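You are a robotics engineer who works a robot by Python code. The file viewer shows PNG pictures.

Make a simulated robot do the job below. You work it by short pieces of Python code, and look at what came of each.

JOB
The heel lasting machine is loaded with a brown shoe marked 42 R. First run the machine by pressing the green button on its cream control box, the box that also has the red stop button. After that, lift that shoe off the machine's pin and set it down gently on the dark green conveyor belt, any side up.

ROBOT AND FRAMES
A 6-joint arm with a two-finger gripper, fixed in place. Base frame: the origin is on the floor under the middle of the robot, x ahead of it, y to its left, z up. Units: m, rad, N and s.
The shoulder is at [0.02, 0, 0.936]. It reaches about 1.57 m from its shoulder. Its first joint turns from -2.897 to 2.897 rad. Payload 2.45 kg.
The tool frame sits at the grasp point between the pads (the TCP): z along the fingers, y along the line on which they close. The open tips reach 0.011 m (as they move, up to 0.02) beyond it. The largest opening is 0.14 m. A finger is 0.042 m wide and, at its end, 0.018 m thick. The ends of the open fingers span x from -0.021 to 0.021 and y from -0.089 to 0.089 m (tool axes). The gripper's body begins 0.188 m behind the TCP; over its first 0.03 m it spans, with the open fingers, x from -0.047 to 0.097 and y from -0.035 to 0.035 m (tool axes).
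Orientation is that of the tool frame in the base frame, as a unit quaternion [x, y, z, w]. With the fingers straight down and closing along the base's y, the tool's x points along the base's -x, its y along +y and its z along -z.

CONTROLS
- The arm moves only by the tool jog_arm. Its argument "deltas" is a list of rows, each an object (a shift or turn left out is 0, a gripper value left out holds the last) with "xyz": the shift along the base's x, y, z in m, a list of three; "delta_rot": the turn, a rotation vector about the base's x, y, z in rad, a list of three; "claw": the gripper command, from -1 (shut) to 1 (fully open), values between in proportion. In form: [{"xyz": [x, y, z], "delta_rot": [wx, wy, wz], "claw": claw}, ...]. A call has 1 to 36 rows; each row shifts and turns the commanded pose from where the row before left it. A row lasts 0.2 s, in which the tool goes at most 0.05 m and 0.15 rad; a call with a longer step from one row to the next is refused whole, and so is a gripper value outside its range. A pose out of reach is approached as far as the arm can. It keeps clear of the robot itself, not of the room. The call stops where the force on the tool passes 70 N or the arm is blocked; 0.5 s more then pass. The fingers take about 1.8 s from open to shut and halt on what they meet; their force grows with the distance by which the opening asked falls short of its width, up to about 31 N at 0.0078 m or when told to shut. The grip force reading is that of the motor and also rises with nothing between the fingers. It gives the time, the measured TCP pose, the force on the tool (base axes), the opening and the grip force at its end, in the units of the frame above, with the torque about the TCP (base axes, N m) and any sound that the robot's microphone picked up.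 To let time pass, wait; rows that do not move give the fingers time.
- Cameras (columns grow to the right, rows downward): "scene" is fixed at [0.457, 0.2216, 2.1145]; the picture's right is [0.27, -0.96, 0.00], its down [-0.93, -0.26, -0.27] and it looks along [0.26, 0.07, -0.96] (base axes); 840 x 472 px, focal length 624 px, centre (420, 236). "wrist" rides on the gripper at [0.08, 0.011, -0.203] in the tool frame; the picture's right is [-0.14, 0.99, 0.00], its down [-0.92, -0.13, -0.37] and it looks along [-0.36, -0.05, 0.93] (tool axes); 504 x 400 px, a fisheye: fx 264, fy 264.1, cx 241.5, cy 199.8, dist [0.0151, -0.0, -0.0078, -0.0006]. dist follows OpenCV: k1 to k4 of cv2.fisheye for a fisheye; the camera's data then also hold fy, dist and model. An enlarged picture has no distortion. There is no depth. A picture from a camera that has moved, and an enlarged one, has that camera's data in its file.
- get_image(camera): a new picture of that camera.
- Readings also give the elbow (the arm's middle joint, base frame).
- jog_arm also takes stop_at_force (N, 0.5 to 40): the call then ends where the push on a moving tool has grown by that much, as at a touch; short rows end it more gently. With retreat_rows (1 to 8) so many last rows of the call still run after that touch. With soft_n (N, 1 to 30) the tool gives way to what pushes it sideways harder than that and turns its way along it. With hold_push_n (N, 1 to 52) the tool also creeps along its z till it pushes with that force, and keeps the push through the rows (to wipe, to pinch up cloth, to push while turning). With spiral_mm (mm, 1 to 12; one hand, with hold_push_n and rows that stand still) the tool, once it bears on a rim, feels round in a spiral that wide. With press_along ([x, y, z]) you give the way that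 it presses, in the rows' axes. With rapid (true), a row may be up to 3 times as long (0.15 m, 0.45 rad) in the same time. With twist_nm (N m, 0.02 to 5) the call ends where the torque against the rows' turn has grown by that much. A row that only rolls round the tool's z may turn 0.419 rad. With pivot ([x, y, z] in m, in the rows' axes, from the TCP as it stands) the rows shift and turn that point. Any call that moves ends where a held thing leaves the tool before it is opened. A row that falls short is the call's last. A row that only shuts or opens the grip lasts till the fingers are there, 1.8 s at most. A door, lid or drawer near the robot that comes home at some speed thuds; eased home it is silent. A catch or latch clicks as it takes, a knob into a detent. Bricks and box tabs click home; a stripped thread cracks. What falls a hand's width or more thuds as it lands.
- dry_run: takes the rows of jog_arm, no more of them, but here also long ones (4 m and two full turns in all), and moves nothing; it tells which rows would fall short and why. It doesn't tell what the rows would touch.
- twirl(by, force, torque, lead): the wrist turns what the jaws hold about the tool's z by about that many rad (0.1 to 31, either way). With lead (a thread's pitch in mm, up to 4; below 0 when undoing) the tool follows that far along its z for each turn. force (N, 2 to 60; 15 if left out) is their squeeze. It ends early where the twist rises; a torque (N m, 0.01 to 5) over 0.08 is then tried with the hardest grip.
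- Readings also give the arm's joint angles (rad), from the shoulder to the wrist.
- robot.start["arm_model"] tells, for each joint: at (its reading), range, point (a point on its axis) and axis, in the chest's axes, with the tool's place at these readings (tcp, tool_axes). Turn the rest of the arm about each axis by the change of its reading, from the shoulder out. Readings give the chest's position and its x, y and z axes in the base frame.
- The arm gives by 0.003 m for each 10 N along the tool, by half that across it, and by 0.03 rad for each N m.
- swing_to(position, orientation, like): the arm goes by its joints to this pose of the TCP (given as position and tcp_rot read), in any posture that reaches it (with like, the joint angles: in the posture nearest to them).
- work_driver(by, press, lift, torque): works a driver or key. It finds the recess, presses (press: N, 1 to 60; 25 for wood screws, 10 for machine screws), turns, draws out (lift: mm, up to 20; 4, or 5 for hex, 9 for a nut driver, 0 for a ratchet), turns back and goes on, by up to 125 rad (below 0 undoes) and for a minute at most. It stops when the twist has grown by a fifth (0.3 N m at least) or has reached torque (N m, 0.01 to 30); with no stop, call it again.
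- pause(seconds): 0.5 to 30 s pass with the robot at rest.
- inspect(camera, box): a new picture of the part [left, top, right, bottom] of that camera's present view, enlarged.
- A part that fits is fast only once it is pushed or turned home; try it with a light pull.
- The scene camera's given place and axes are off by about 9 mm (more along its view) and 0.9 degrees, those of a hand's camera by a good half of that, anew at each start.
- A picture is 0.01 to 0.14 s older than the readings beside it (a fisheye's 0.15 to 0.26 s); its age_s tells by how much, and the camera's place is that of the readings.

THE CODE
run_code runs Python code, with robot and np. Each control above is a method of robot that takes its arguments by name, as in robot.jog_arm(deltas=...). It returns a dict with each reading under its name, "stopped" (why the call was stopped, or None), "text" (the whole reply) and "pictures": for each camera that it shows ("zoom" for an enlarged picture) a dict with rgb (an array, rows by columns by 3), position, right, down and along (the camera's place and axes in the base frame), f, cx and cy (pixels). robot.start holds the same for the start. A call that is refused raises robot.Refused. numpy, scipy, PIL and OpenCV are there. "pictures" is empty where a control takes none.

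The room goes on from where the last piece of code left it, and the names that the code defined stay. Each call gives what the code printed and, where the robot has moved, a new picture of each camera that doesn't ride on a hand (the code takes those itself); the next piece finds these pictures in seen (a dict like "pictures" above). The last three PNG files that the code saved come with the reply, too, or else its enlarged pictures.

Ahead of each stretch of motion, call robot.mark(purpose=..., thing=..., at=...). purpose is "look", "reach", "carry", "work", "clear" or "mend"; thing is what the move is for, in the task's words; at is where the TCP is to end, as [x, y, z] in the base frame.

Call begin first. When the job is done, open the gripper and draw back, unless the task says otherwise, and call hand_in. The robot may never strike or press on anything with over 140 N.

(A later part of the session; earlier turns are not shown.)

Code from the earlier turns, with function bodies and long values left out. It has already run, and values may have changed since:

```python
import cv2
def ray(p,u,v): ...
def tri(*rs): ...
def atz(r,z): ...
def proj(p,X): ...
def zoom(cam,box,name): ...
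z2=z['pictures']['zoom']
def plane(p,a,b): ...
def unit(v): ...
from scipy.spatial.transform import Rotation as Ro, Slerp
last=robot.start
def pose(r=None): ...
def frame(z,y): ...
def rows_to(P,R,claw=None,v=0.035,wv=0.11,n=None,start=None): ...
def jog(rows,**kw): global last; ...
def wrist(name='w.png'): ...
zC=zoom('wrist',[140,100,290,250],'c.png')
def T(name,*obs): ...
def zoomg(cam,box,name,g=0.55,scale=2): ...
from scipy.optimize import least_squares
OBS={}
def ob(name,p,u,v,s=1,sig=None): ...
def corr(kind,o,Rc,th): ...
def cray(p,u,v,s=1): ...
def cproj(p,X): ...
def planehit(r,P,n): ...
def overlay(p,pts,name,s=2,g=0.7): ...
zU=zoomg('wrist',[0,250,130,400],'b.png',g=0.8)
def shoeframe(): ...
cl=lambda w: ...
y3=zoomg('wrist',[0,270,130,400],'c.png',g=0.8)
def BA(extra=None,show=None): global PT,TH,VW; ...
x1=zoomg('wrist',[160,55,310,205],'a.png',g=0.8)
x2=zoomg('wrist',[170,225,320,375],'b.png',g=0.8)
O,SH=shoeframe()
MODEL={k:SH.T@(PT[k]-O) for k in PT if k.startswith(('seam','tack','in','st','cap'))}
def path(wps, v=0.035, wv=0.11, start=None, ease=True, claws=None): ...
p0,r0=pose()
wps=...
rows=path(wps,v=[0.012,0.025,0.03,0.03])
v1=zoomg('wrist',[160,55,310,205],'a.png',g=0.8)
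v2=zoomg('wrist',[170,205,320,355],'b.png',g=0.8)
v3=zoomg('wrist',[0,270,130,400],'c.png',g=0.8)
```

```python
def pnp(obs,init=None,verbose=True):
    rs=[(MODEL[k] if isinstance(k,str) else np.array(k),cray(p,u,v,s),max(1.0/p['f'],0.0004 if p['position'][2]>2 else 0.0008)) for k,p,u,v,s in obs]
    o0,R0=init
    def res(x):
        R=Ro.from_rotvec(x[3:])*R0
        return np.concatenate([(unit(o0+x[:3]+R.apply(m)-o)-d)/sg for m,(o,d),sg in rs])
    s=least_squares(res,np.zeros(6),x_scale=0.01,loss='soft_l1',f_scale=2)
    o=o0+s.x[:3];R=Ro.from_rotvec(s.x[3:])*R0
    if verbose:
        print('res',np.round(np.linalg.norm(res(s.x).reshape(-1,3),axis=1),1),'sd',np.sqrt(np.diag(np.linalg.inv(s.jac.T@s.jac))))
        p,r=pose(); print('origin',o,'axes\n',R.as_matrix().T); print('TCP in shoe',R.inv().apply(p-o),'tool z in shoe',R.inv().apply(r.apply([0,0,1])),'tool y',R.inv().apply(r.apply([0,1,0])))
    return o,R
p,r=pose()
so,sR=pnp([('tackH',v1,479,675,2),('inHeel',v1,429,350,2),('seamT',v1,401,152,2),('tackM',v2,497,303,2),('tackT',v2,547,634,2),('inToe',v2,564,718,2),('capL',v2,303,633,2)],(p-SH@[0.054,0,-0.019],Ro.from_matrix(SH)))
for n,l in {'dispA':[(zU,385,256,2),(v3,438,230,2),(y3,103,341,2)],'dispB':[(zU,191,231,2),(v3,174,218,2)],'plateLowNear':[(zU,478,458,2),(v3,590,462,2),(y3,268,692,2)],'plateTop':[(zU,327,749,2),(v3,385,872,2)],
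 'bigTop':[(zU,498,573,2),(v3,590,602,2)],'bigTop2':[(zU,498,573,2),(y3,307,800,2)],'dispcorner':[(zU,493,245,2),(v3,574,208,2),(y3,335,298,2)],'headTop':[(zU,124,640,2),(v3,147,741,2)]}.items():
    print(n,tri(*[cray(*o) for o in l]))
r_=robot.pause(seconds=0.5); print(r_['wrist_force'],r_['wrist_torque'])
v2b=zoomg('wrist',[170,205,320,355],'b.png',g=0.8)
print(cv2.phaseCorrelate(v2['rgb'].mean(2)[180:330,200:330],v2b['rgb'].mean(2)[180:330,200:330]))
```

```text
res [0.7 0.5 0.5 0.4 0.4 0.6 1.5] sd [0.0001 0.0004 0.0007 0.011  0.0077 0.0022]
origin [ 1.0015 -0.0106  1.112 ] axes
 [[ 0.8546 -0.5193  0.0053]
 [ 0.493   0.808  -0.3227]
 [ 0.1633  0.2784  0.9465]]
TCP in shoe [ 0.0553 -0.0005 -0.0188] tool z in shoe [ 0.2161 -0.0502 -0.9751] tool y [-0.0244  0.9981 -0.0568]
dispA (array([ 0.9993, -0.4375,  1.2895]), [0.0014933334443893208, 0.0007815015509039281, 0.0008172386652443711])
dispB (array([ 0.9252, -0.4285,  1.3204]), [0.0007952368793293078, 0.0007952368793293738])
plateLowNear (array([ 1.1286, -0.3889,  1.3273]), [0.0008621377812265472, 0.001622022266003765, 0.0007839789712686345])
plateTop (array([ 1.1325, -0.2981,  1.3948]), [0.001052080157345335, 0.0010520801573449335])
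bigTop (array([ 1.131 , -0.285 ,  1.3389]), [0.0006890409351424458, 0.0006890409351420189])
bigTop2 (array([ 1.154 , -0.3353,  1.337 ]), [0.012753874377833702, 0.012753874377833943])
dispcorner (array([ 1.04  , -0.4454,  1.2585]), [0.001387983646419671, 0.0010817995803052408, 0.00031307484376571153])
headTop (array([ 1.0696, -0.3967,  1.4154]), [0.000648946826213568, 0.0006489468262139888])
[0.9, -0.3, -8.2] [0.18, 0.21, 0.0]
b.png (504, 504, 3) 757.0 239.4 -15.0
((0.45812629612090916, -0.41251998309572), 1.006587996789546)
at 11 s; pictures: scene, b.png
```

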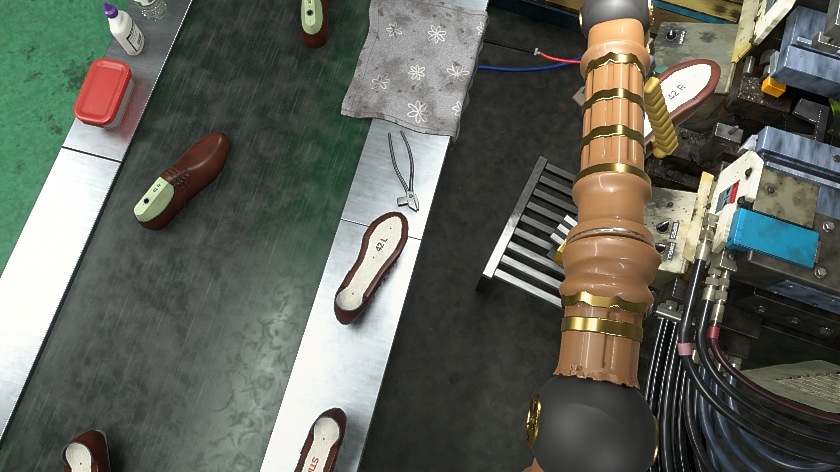

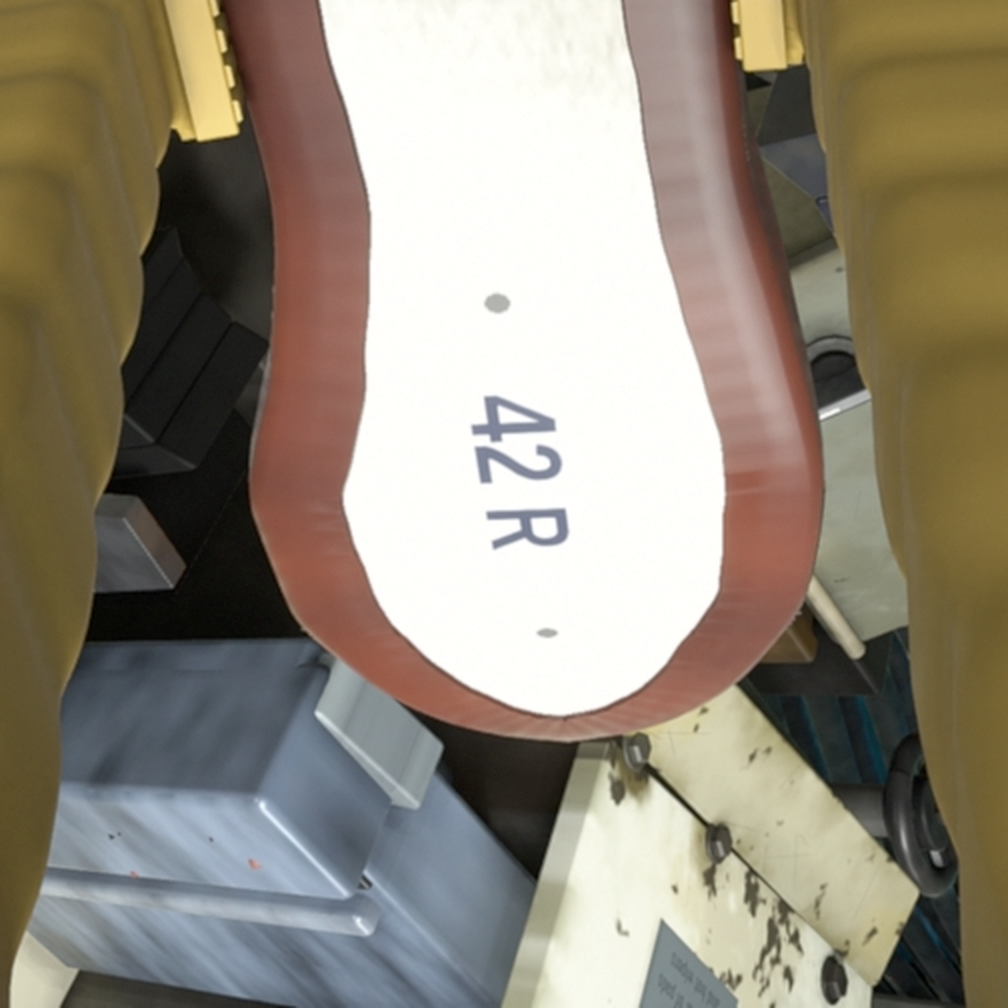

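```python
p,r=pose()
Hs_R=r.inv()*sR; Hs_p=r.inv().apply(so-p)   # shoe in hand
Gs=sR.inv().apply(p-so)
pin=PT['pintip']; trc=(PT['trM1']+PT['trM3'])/2
print('pin',pin,'toe rest centre',trc,'edge',(PT['trM1']+PT['trM2'])/2)
YAW=np.degrees(np.arctan2(*(trc-pin)[[1,0]])); print(YAW)
def shoeR(yaw,pitch,roll=0): return Ro.from_euler('ZYX',[yaw,-pitch,roll],degrees=True)
# rough shoe surface
sec=[(-0.055,0.005,-0.056),(-0.037,0.026,-0.088),(0,0.034,-0.088),(0.06,0.037,-0.088),(0.085,0.042,-0.08),(0.11,0.047,-0.062),(0.14,0.052,-0.045),(0.185,0.046,-0.032),(0.225,0.028,-0.027),(0.248,0.005,-0.018)]
aa=np.linspace(-0.055,0.248,40); S_=np.array(sec)
SP=np.array([[a,np.interp(a,S_[:,0],S_[:,1])*np.cos(t),(np.interp(a,S_[:,0],S_[:,2])*np.sin(t) if t<np.pi else 0.003)] for a in aa for t in np.linspace(0,2*np.pi,24)])
HP=np.array([[x,y,z] for z in np.linspace(0.02,-0.188,12) for x in(-.022,.022) for y in(-.06,.06)]+[[x,y,z] for z in(-.188,-.24) for x in(-.047,0.03,.097) for y in(-.035,.035)]+[[.07*np.cos(t),.07*np.sin(t),z] for z in(-.27,-.32,-.38) for t in np.linspace(0,6.28,12)])
Rm=Ro.from_euler('z',YAW-90,degrees=True)   # machine axes, origin at pin
BOX={'toerest':([-.041,.172,.97],[.041,.196,1.0]),'wingN':([-.041,.172,.97],[-.028,.196,1.007]),'wingF':([.028,.172,.97],[.041,.196,1.007]),'pin':([-.005,-.005,.93],[.005,.005,.968]),'block':([-.016,-.026,.9],[.016,.03,.939]),
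 'over':([-.04,-.2,1.26],[.04,.04,1.7]),'blueN':([-.2,-.2,1.06],[-.06,.0,1.11]),'blueF':([.06,-.2,1.06],[.2,.0,1.11]),'guardN':([-.3,-.1,.9],[-.11,.05,1.03]),'guardN2':([-.3,-.1,1.0],[-.14,.02,1.18]),'guardF':([.11,-.1,.9],[.3,.05,1.03]),'guardF2':([.14,-.1,1.0],[.3,.02,1.18]),'yel':([.045,-.08,.98],[.1,0,1.05]),'yelN':([-.1,-.08,.98],[-.045,0,1.05])}
def clear(rows,withshoe=True,start=None):
    P,R=start or pose(); best={}
    for i,row in enumerate(rows):
        P=P+np.array(row.get('xyz',[0,0,0])); R=Ro.from_rotvec(row.get('delta_rot',[0,0,0]))*R
        for nm,pts in (('shoe',Hs_R.apply(SP)+Hs_p),('hand',HP))[0 if withshoe else 1:]:
            X=Rm.inv().apply(P+R.apply(pts)-[pin[0],pin[1],0])
            for b,(lo,hi) in BOX.items():
                d=np.linalg.norm(np.maximum(0,np.maximum(np.array(lo)-X,X-hi)),axis=1).min()
                if d<best.get((nm,b),(9,))[0]: best[(nm,b)]=(round(float(d),3),i)
    print({k:v for k,v in best.items() if v[0]<0.05})
edge=(PT['trM1']+PT['trM2'])/2; Cs=np.array([0.195,0,-0.030])
def tcp_for(pitch,lift=0): 
    return edge+shoeR(YAW,pitch).apply(Gs-Cs)+[0,0,lift]
RC=shoeR(YAW,-39)*Hs_R.inv(); print('tool z',RC.apply([0,0,1]))
PC=tcp_for(-39,0.018); print(PC)
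wps=[([1.075,-0.05,1.125],shoeR(25,-5,-5)*Hs_R.inv()),([1.135,-0.095,1.125],shoeR(72,-30)*Hs_R.inv()),(PC,RC)]
rows=path(wps,v=0.025,wv=0.125); print(len(rows)); clear(rows)
print(robot.dry_run(deltas=rows)['text'])
```

```text
pin [ 1.1725 -0.2556  0.9671] toe rest centre [ 1.1872 -0.0719  0.9958] edge [ 1.1881 -0.0622  0.9952]
85.43094284824365
tool z [ 0.0146 -0.4483 -0.8938]
[ 1.1805 -0.1634  1.1099]
20
{('shoe', 'toerest'): (0.01, 19), ('shoe', 'wingN'): (0.012, 19), ('shoe', 'wingF'): (0.011, 19), ('shoe', 'blueN'): (0.024, 17), ('shoe', 'blueF'): (0.042, 19), ('shoe', 'guardN2'): (0.049, 13), ('hand', 'over'): (0.048, 19)}
every row is in reach
at 11 s; pictures: scene
```

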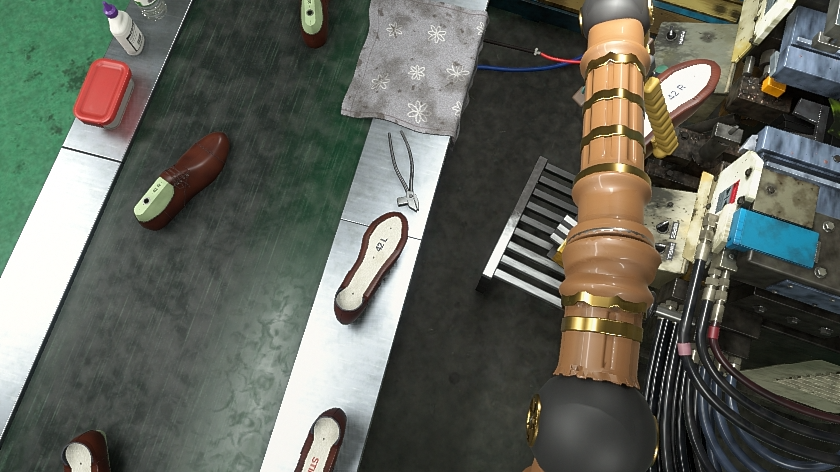

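```python
wps=[([1.075,-0.05,1.125],shoeR(25,-5,-5)*Hs_R.inv()),([1.14,-0.085,1.125],shoeR(70,-28)*Hs_R.inv()),([1.178,-0.125,1.116],shoeR(84,-37)*Hs_R.inv()),(PC,RC)]
rows=path(wps,v=[0.025,0.025,0.022,0.016],wv=0.12); print(len(rows)); clear(rows)
t=robot.dry_run(deltas=rows)['text']; print(t)
assert 'every row' in t
robot.mark(purpose='mend',thing='brown shoe 42 R, carried to the toe rest and pin',at=PC.tolist())
jog(rows); print(last['joint angles'])
W6=wrist('a.png')
s1=zoomg('scene',[640,20,800,180],'b.png',g=0.7)
```

```text
22
{('shoe', 'toerest'): (0.01, 21), ('shoe', 'wingN'): (0.012, 21), ('shoe', 'wingF'): (0.011, 21), ('shoe', 'blueN'): (0.039, 17), ('shoe', 'blueF'): (0.042, 21), ('hand', 'over'): (0.048, 21)}
every row is in reach
{'stopped': None, 'clock': 15.9, 'position': [1.1804, -0.1647, 1.1098], 'tcp_rot': [-0.677, 0.698, -0.173, -0.156], 'wrist_force': [-0.7, 0.0, -8.6], 'wrist_torque': [-0.12, -0.03, -0.02], 'width': 0.0705, 'finger_force': 25.6}
[0.016, 1.005, 0.0, 0.426, -0.473, 1.67, -1.614]
b.png (472, 840, 3) 1840.7 -399.0 637.2
at 16 s; pictures: scene, a.png, b.png
```

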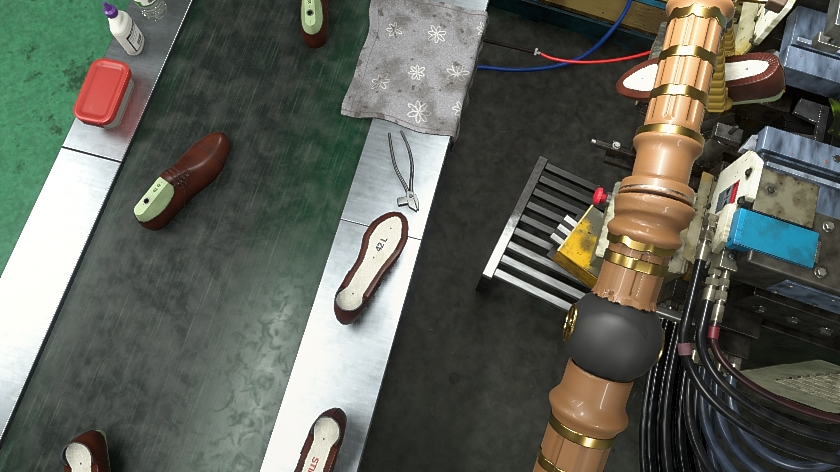

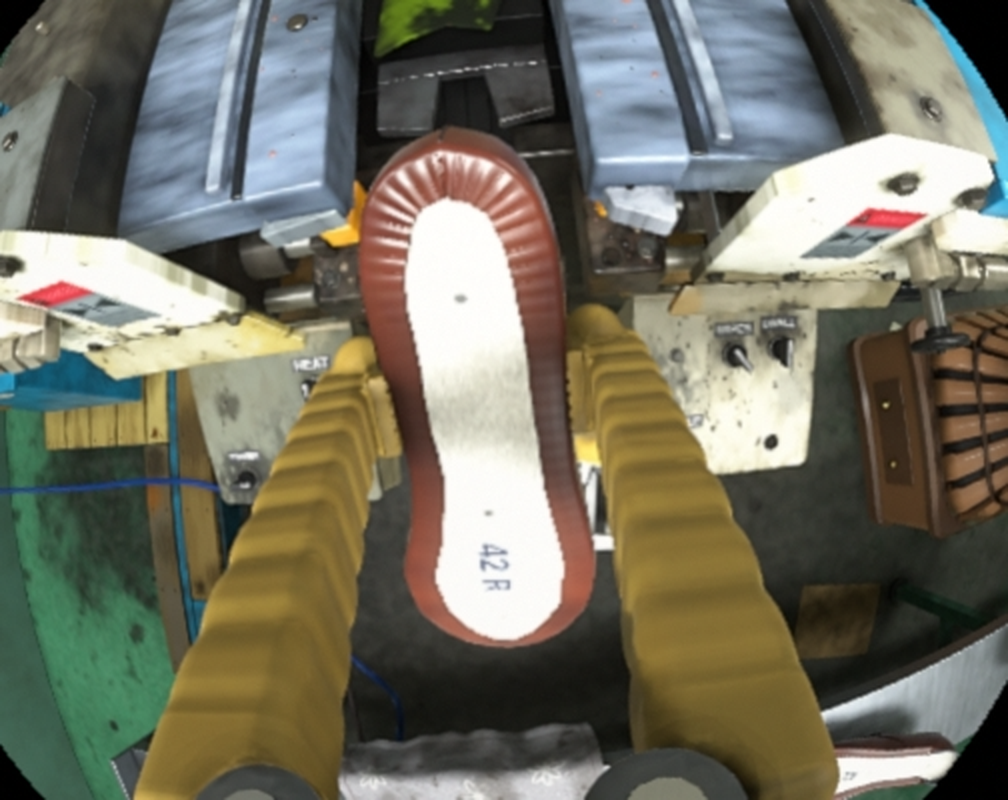

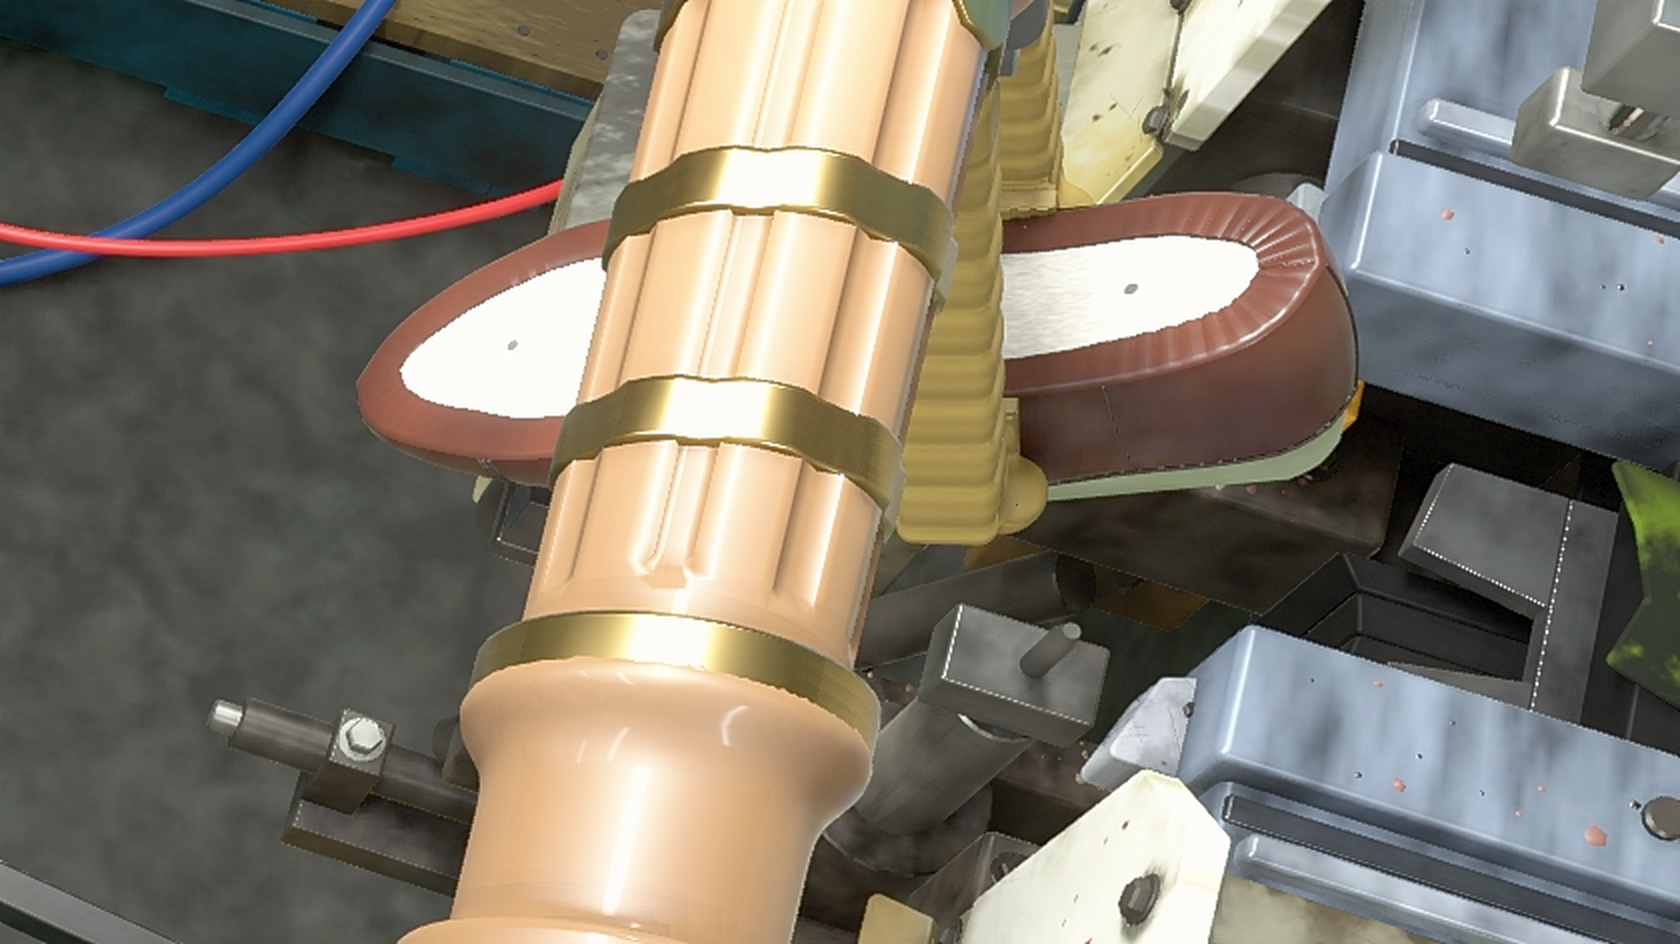

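```python
u1=zoomg('wrist',[90,0,200,200],'a.png',g=0.7)
u2=zoomg('wrist',[280,80,420,240],'b.png',g=0.8)
s2=zoomg('scene',[715,40,795,120],'c.png',g=0.7)
```

```text
a.png (504, 504, 3) 459.2 479.2 503.3
b.png (504, 504, 3) 659.9 -83.8 384.5
c.png (472, 840, 3) 3681.5 -1556.5 1156.4
at 16 s; pictures: a.png, b.png, c.png
```

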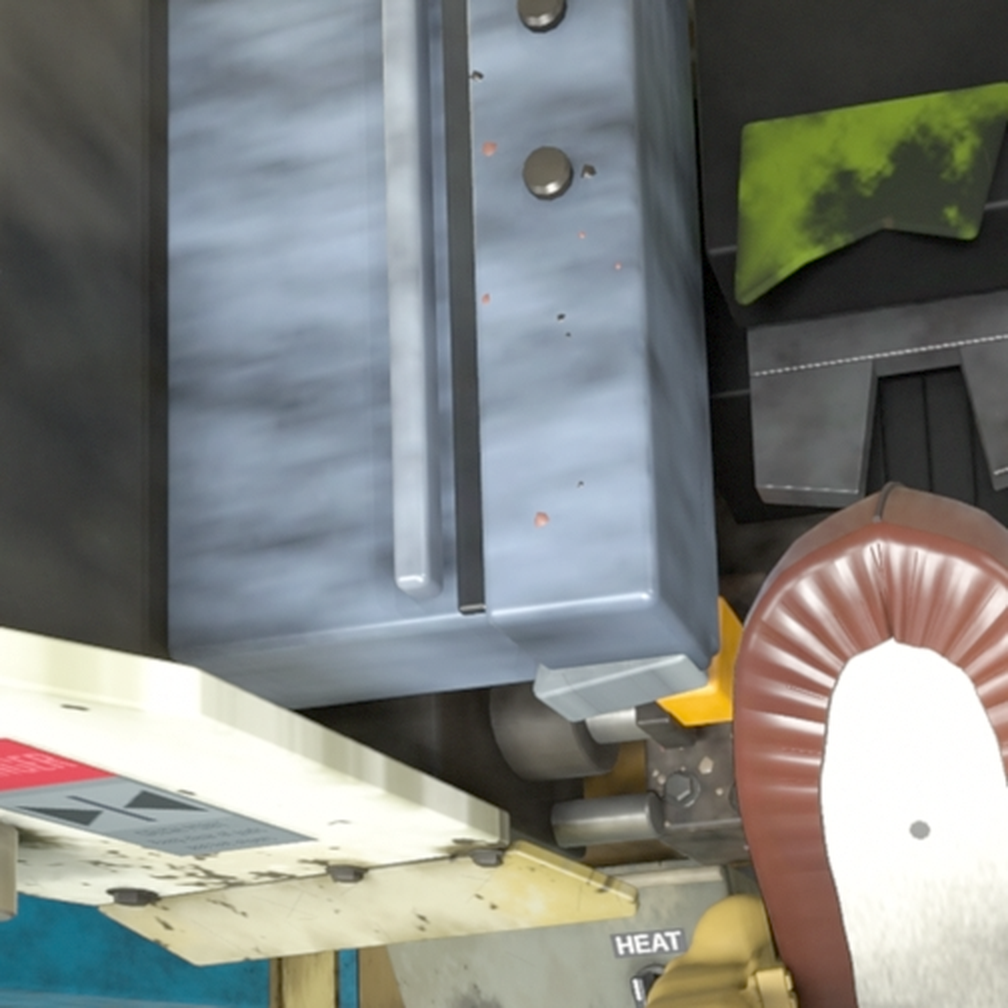

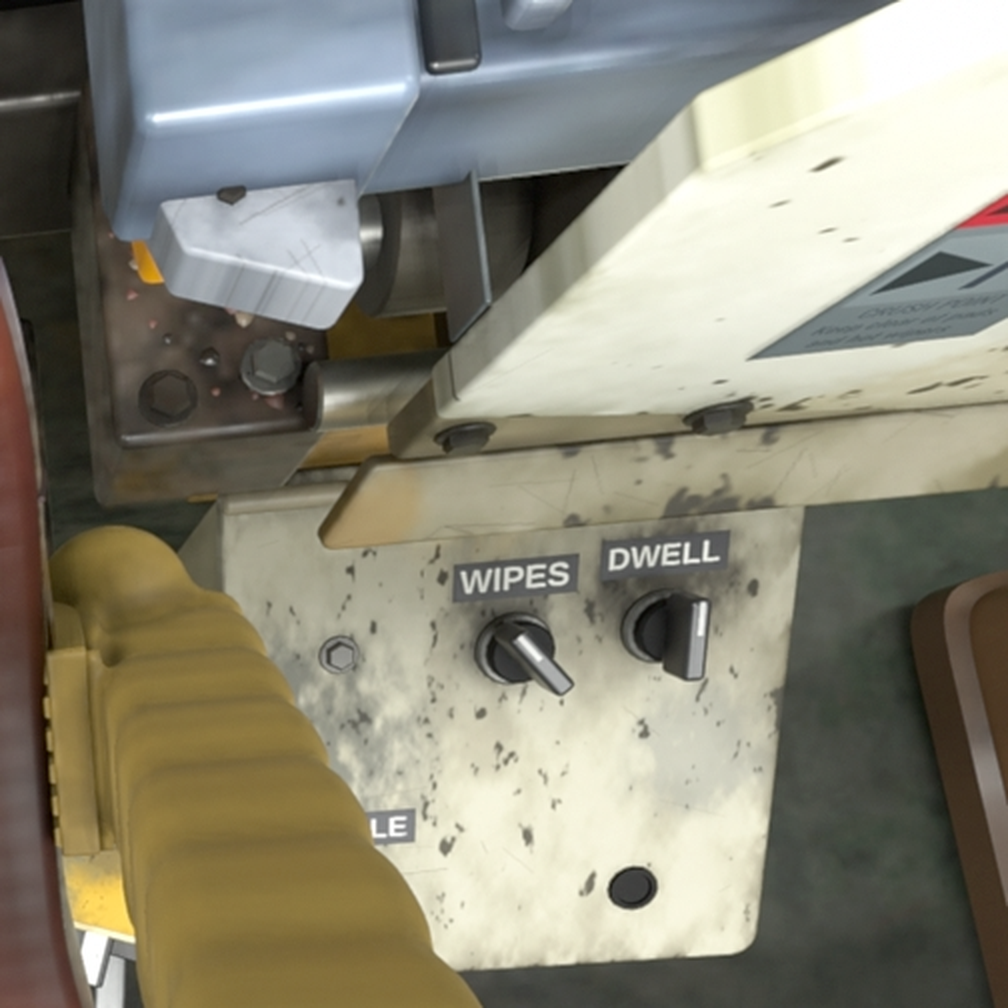

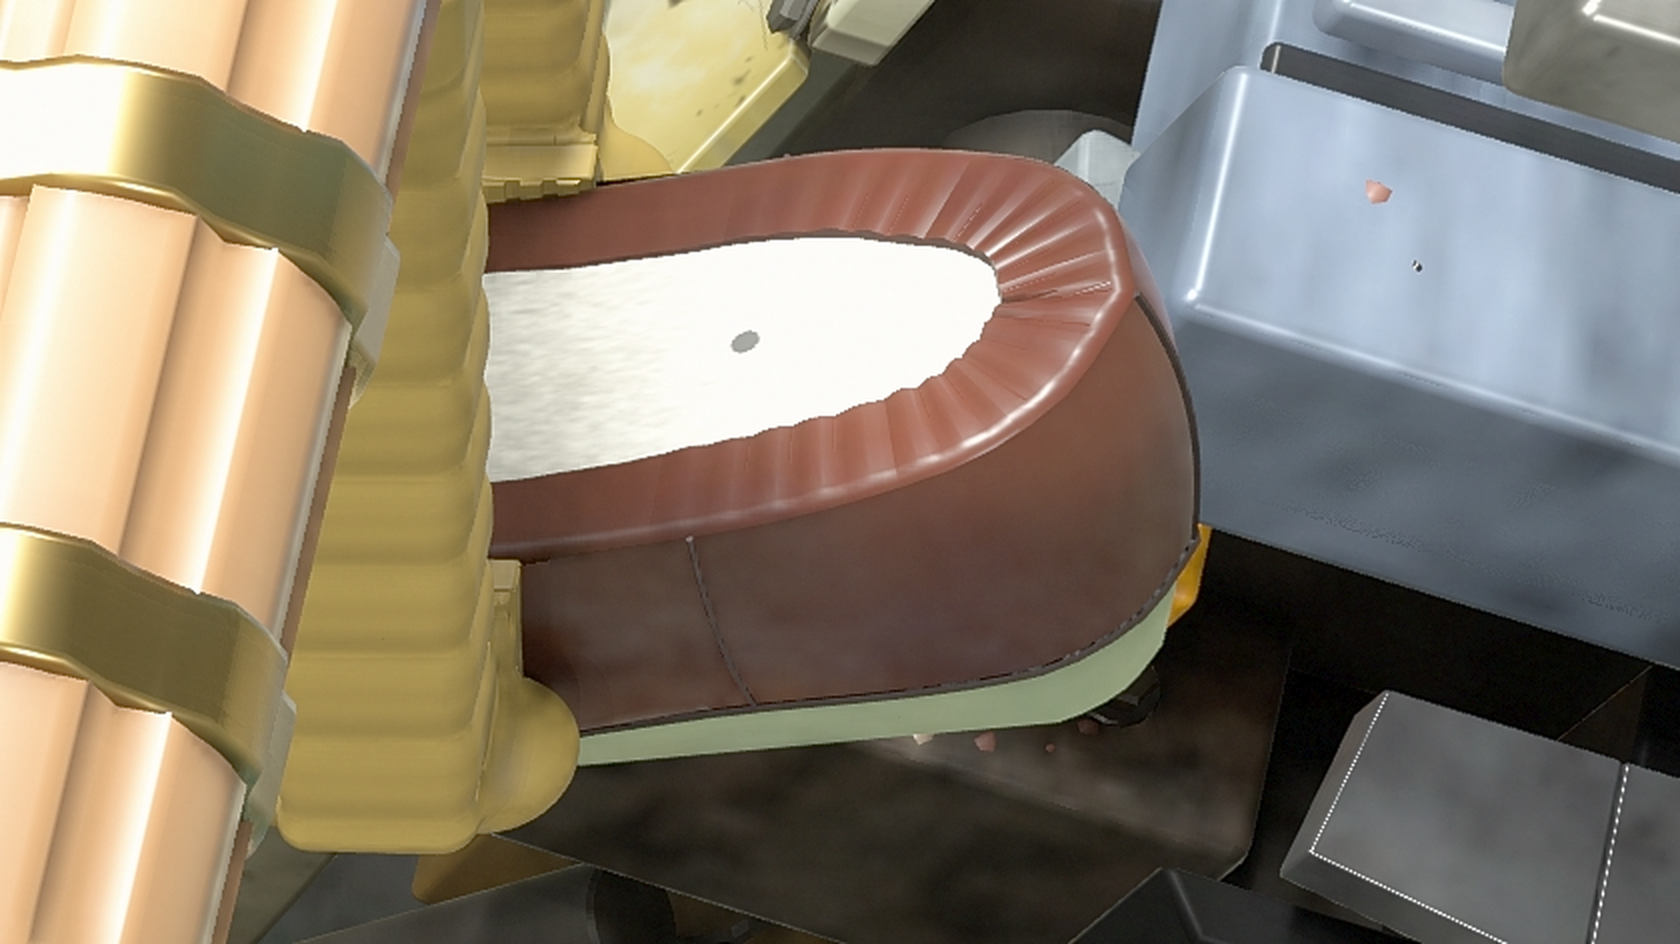

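```python
u3=zoomg('wrist',[160,55,310,205],'a.png',g=0.8)
u4=zoomg('wrist',[170,205,320,355],'b.png',g=0.8)
s3=zoomg('scene',[740,30,840,190],'c.png',g=0.8)
```

```text
a.png (504, 504, 3) 775.2 275.0 487.9
b.png (504, 504, 3) 757.0 239.4 -15.0
c.png (472, 840, 3) 1840.7 -399.0 607.7
at 16 s; pictures: a.png, b.png, c.png
```

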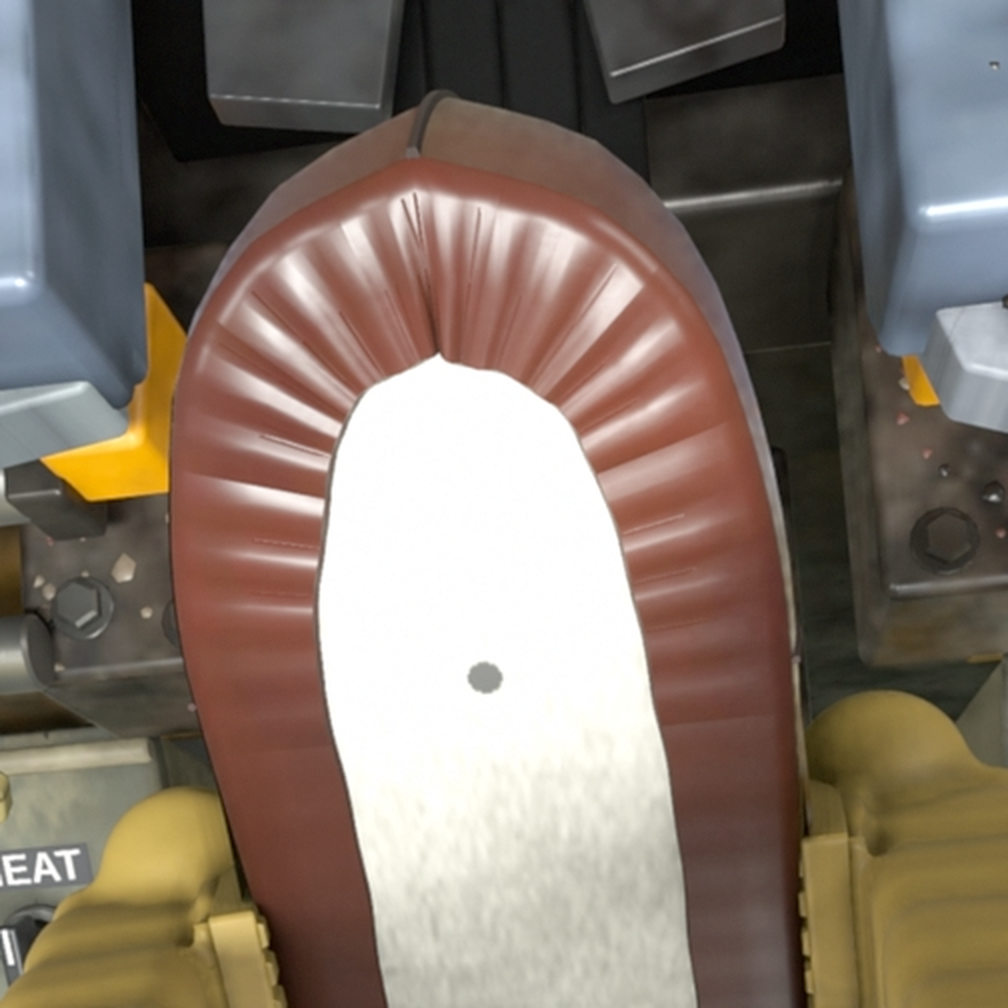

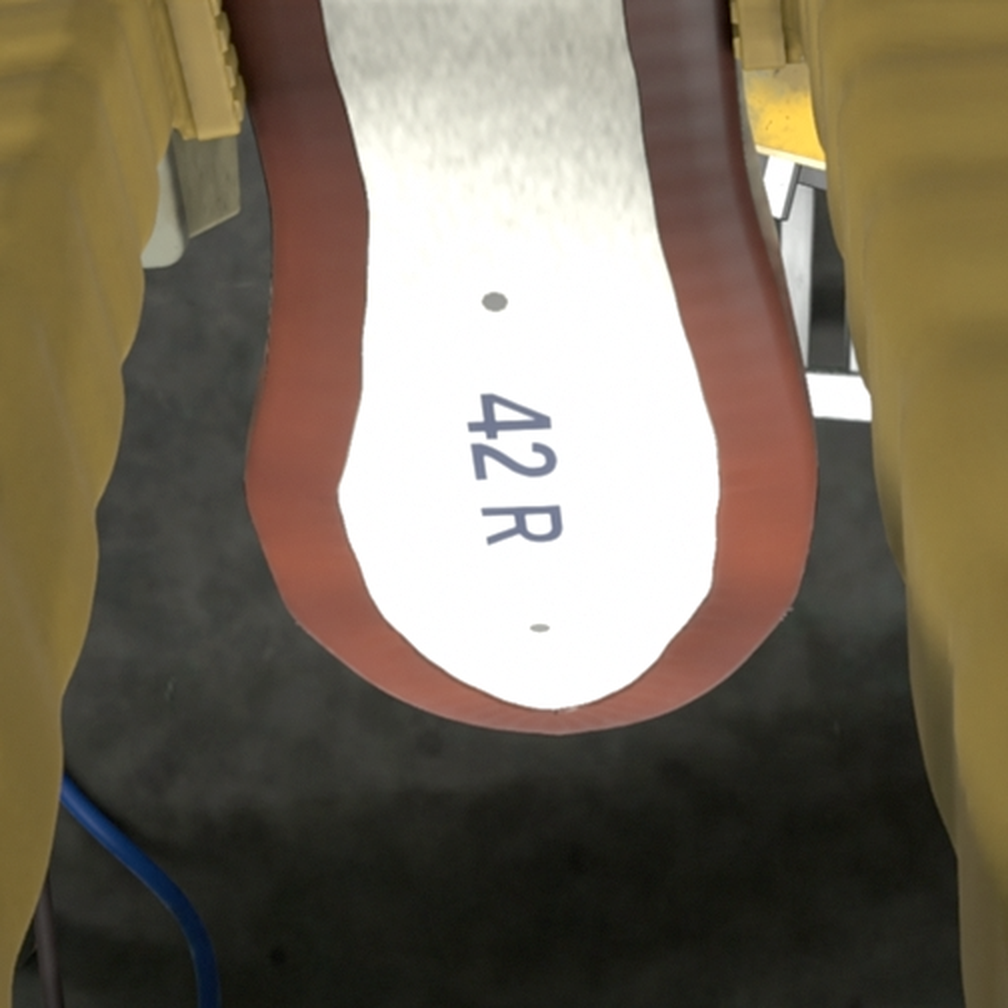

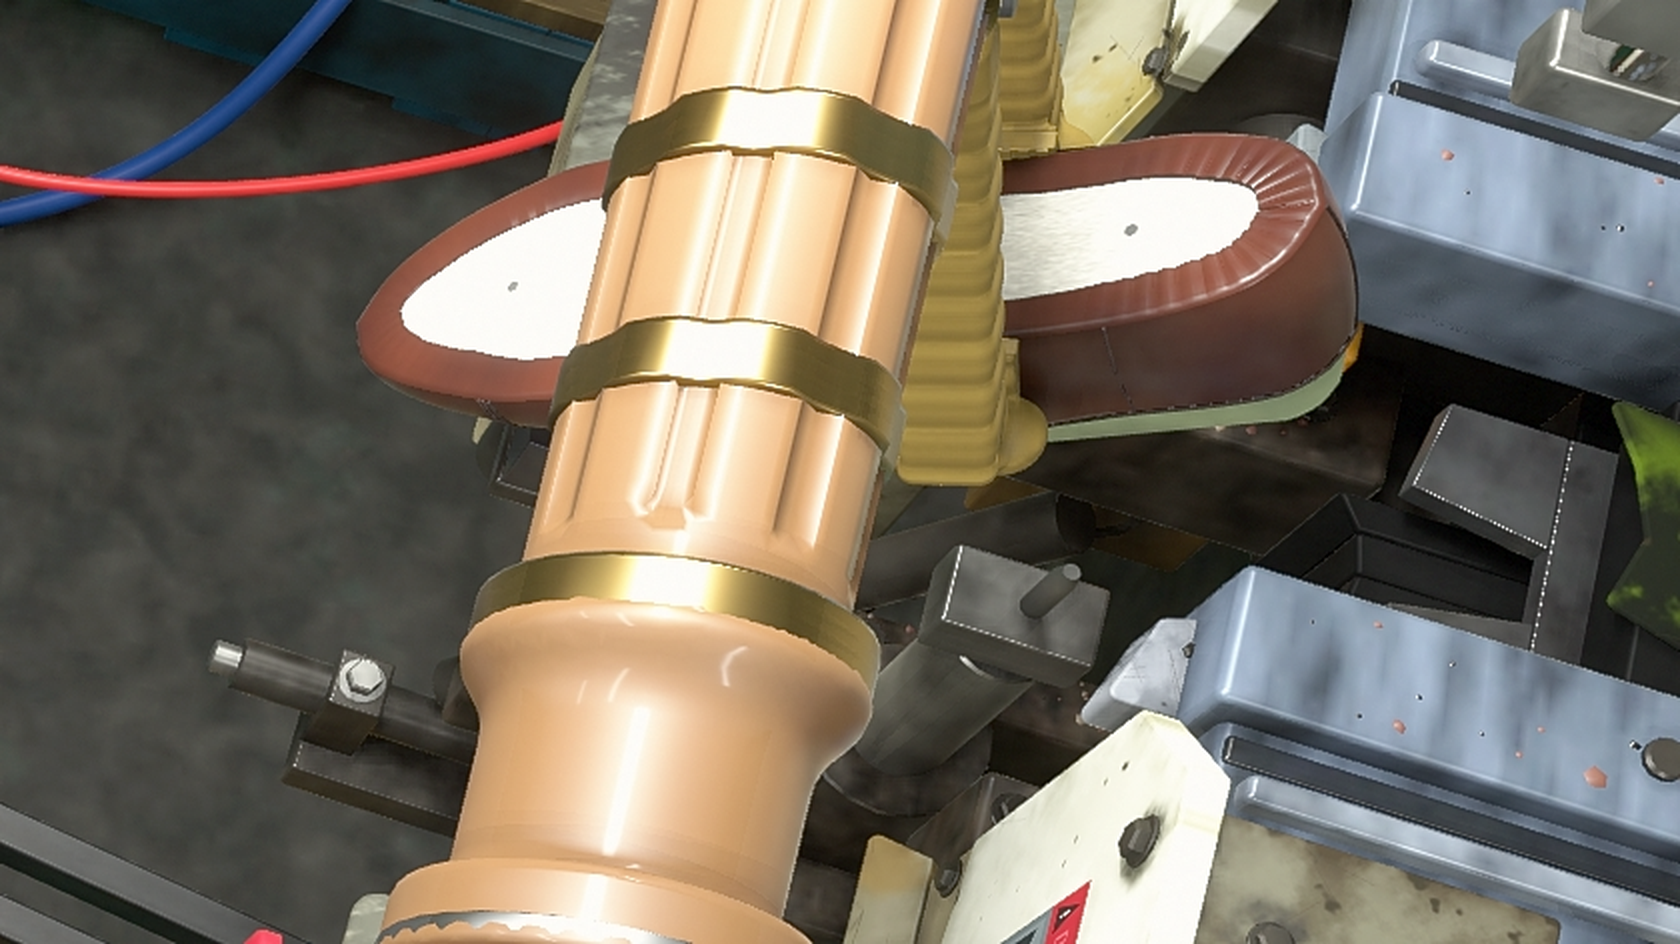

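```python
for n,l in {
'boxbolt':[(u2,338,654,2)],'blackbtn':[(u2,632,887,2)],'E':[(u2,398,826,2)],'bolt3':[(u3,80,607,2)],'heatH':[(u1,611,936,2)],
'pinkF':[(u1,541,520,2),(s2,1378,191,2),(v2b,253,864,2)],'speckF':[(u1,581,484,2),(s2,1416,265,2),(v2b,211,839,2)],
'pinkF2':[(u1,486,298,2),(s3,1660,181,2)],'speckN':[(u3,995,65,2),(s3,1312,622,2)],
'wipC':[(u2,454,567,2),(z2,493,226),(zC,183,315)],
'tackH6':[(u3,485,677,2),(s2,745,341,2)],'tackT6':[(u4,540,628,2),(s3,513,286,2)],'inHeel6':[(u3,439,353,2),(s2,1001,299,2)],'seamT6':[(u3,413,155,2),(s2,1137,295,2)],
'side6':[(u3,796,657,2),(s2,689,539,2)],
}.items():
    for o in l: ob(n,*o)
OBS['wipC']=OBS['wipC'][:2]
BA(show=['pintip','btn','tackH','blkA','blkB','trM1','trM2','trM3','tackH6','tackT6','inHeel6','seamT6','side6','pinkF','speckF','speckN','E','boxbolt','bolt3','heatH','wipC'])
O,SH=shoeframe()
MODEL={k:SH.T@(PT[k]-O) for k in ['tackH','seamT','seamB','tackM','tackT','inToe','stL','stR','capL','capR','inHeel']}
for k,v in MODEL.items(): print(k,v)
print('E',SH.T@(PT['E']-O))
p,r=pose()
so,sR=pnp([('tackH',u3,485,677,2),('inHeel',u3,439,353,2),('seamT',u3,413,155,2),('tackM',u4,494,301,2),('tackT',u4,540,628,2),('capL',u4,297,623,2),('capR',u4,790,610,2),
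 ('tackH',s2,745,341,2),('tackT',s3,513,286,2),('inHeel',s2,1001,299,2),('seamT',s2,1137,295,2),('seamB',s2,1197,541,2)],(p+r.apply(Hs_p),r*Hs_R))
print(sR.as_euler('ZYX',degrees=True))
print('side',sR.inv().apply(PT['side6']-so))
for nm,uv,latv in [('cone tip',(1161,645),0),('edge1',(1124,690),.008),('edge2',(1063,720),.0125),('edge3',(580,765),.0125)]:
    print(nm,sR.inv().apply(planehit(cray(s2,*uv,2),so+sR.apply([0,latv,0]),sR.apply([0,1,0]))-so), sR.inv().apply(planehit(cray(s2,*uv,2),so+sR.apply([0,0,-.088]),sR.apply([0,0,1]))-so))
```

```text
TH [ 0.0025 -0.0046 -0.0013  0.01    0.0102  0.011   0.0016  0.0056  0.0038
 -0.0068 -0.0036  0.0059] 
sd [0.0026 0.0031 0.0032 0.0022 0.0019 0.0021 0.0008 0.0011 0.0021 0.0015
 0.0017 0.0024] cost 50.968927361913074
tackH [ 1.0511 -0.1115  0.9212] [0.0006 0.001  0.0024] [0.6 0.5 0.5 0.2 0.5 0.3 0.4]
E [ 1.0077 -0.1306  0.8366] [0.0007 0.0012 0.0026] [0.5 1.3 0.4 0.7]
btn [ 1.0256 -0.0987  0.8368] [0.0007 0.0011 0.0026] [1.3 2.4 0.2 2.5]
pintip [ 1.1762 -0.2619  0.9716] [0.0008 0.0015 0.0023] [0.2 0.2 0.4 0.2]
blkA [ 1.1653 -0.2332  0.942 ] [0.0009 0.0016 0.0025] [1.  0.7 1.5]
blkB [ 1.1598 -0.2847  0.9429] [0.0008 0.0015 0.0023] [0.6 0.2 0.7 0.2]
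boxbolt [ 1.0251 -0.1912  0.8621] [0.0006 0.0012 0.0025] [0.7 0.2 0.5 1.7]
trM1 [ 1.1792 -0.0676  0.999 ] [0.0012 0.0013 0.0025] [0.1 0.1]
trM2 [ 1.2062 -0.0697  0.9986] [0.0012 0.0013 0.0025] [0.4 0.3]
trM3 [ 1.2043 -0.0892  0.9998] [0.0011 0.0013 0.0024] [0.3 0.8 0.5]
heatH [ 1.3733 -0.2456  0.8736] [0.0014 0.0018 0.0026] [0.7 0.3 0.9 0.2 0.9]
bolt3 [ 1.2928 -0.2801  0.964 ] [0.0009 0.0016 0.0023] [1.3 1.  0.3 0.4 0.6]
pinkF [ 1.2693 -0.3037  1.104 ] [0.0012 0.0018 0.0024] [0.9 0.1 0.8]
speckF [ 1.2575 -0.3109  1.1039] [0.0011 0.0018 0.0023] [0.4 0.2 0.6]
speckN [ 1.0963 -0.2793  1.1036] [0.0007 0.0015 0.0024] [0.4 0.8]
wipC [ 0.9859 -0.2133  0.8739] [0.0008 0.0013 0.0028] [0.1 0.1]
tackH6 [ 1.1781 -0.1883  1.1554] [0.0006 0.0014 0.0025] [0.1 0.2]
tackT6 [ 1.1937 -0.043   1.0347] [0.0007 0.0012 0.0025] [0.4 0.8]
inHeel6 [ 1.1752 -0.2124  1.1816] [0.0007 0.0015 0.0024] [0.1 0.2]
seamT6 [ 1.1739 -0.2267  1.1905] [0.0007 0.0016 0.0023] [0.3 0.6]
side6 [ 1.144  -0.1848  1.1538] [0.0005 0.0013 0.0023] [0.  0.1]
tackH [0. 0. 0.]
seamT [-0.0521  0.0003  0.0028]
seamB [-0.0497  0.0003 -0.056 ]
tackM [0.0992 0.     0.0028]
tackT [ 0.1892  0.     -0.    ]
inToe [ 0.2323 -0.0001 -0.0085]
stL [ 0.0469 -0.0335 -0.0015]
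stR [ 0.0471  0.0374 -0.0011]
capL [ 0.1869 -0.0444 -0.0008]
capR [ 0.188   0.0457 -0.0016]
inHeel [-0.035   0.0002  0.0036]
E [-0.0403 -0.0031 -0.0881]
res [0.7 0.6 0.5 0.2 0.4 1.8 0.5 0.5 0.8 1.1 0.4 0.7] sd [0.0001 0.0002 0.0004 0.0023 0.005  0.0042]
origin [ 1.1781 -0.1885  1.1557] axes
 [[ 0.0812  0.7673 -0.6361]
 [-0.9951  0.0987 -0.0079]
 [ 0.0567  0.6337  0.7715]]
TCP in shoe [ 0.0476  0.0004 -0.0202] tool z in shoe [ 0.221  -0.054  -0.9738] tool y [-0.044   0.9969 -0.0653]
[83.9609 39.5049 -0.59  ]
side [ 0.0013  0.0343 -0.0011]
cone tip [-0.0403 -0.     -0.0825] [-0.0387 -0.0039 -0.088 ]
edge1 [-0.0368  0.008  -0.0823] [-0.035  0.004 -0.088]
edge2 [-0.0292  0.0125 -0.0828] [-0.0275  0.0089 -0.088 ]
edge3 [ 0.0411  0.0125 -0.0878] [ 0.0412  0.0124 -0.088 ]
at 16 s; pictures: none, as the robot has not moved
```

```python
p,r=pose(); Hs_R=r.inv()*sR; Hs_p=r.inv().apply(so-p); Gs=sR.inv().apply(p-so)
pin=PT['pintip']; edge=(PT['trM1']+PT['trM2'])/2; YAW=np.degrees(np.arctan2(*(edge-pin)[[1,0]])); print(YAW,edge)
HOLE=np.array([-0.002,0,-0.086]); Cs=np.array([0.184,0,-0.0305])
yax=r.apply([0,1,0])
def piv(deg): return Ro.from_rotvec(-np.radians(deg)*yax)*sR   # toe up about the closing line
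print(piv(26.5).as_euler('ZYX',degrees=True))
Rfix=shoeR(YAW,-13)*piv(26.5).inv(); print('hand correction',np.degrees(Rfix.as_rotvec()))
wps=[]
for d in (0,6,13,20,26.5):
    k=Ro.from_rotvec(Rfix.as_rotvec()*d/26.5); Rs=k*piv(d)
    P=edge+Rs.apply(Gs-Cs); wps.append((P,k*r)); print(d,P,'hole',P+Rs.apply(HOLE-Gs))
rows=path(wps,v=0.005,ease=False); print(len(rows)); clear(rows,withshoe=False)
print(robot.dry_run(deltas=rows)['text'])
robot.mark(purpose='mend',thing='brown shoe 42 R, hinged on the toe rest toward the pin',at=wps[-1][0].tolist())
jog(rows,stop_at_force=15)
W7=wrist('a.png')
s1=zoomg('scene',[640,20,800,180],'b.png',g=0.7)
```

```text
85.11862175540327 [ 1.1927 -0.0686  0.9988]
[85.6724 13.0741  1.3753]
hand correction [-0.0337 -1.3415 -0.2435]
0 [ 1.1818 -0.1667  1.0934] hole [ 1.1745 -0.2465  1.0743]
6 [ 1.1814 -0.1761  1.0826] hole [ 1.1744 -0.2535  1.0552]
13 [ 1.1811 -0.1855  1.0688] hole [ 1.1747 -0.259   1.0321]
20 [ 1.181  -0.1932  1.054 ] hole [ 1.1753 -0.2617  1.0085]
26.5 [ 1.1812 -0.1987  1.0395] hole [ 1.1763 -0.2616  0.9865]
16
{('hand', 'over'): (0.023, 14), ('hand', 'blueN'): (0.041, 12), ('hand', 'blueF'): (0.044, 13), ('hand', 'guardF'): (0.049, 15), ('hand', 'yel'): (0.038, 15), ('hand', 'yelN'): (0.032, 15)}
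every row is in reach
{'stopped': None, 'clock': 19.5, 'position': [1.1827, -0.1965, 1.0453], 'tcp_rot': [-0.673, 0.703, -0.173, -0.147], 'wrist_force': [-1.5, 2.2, 1.2], 'wrist_torque': [0.01, 0.22, -0.21], 'width': 0.0695, 'finger_force': 28.8}
b.png (472, 840, 3) 1840.7 -399.0 637.2
at 20 s; pictures: scene, a.png, b.png
```

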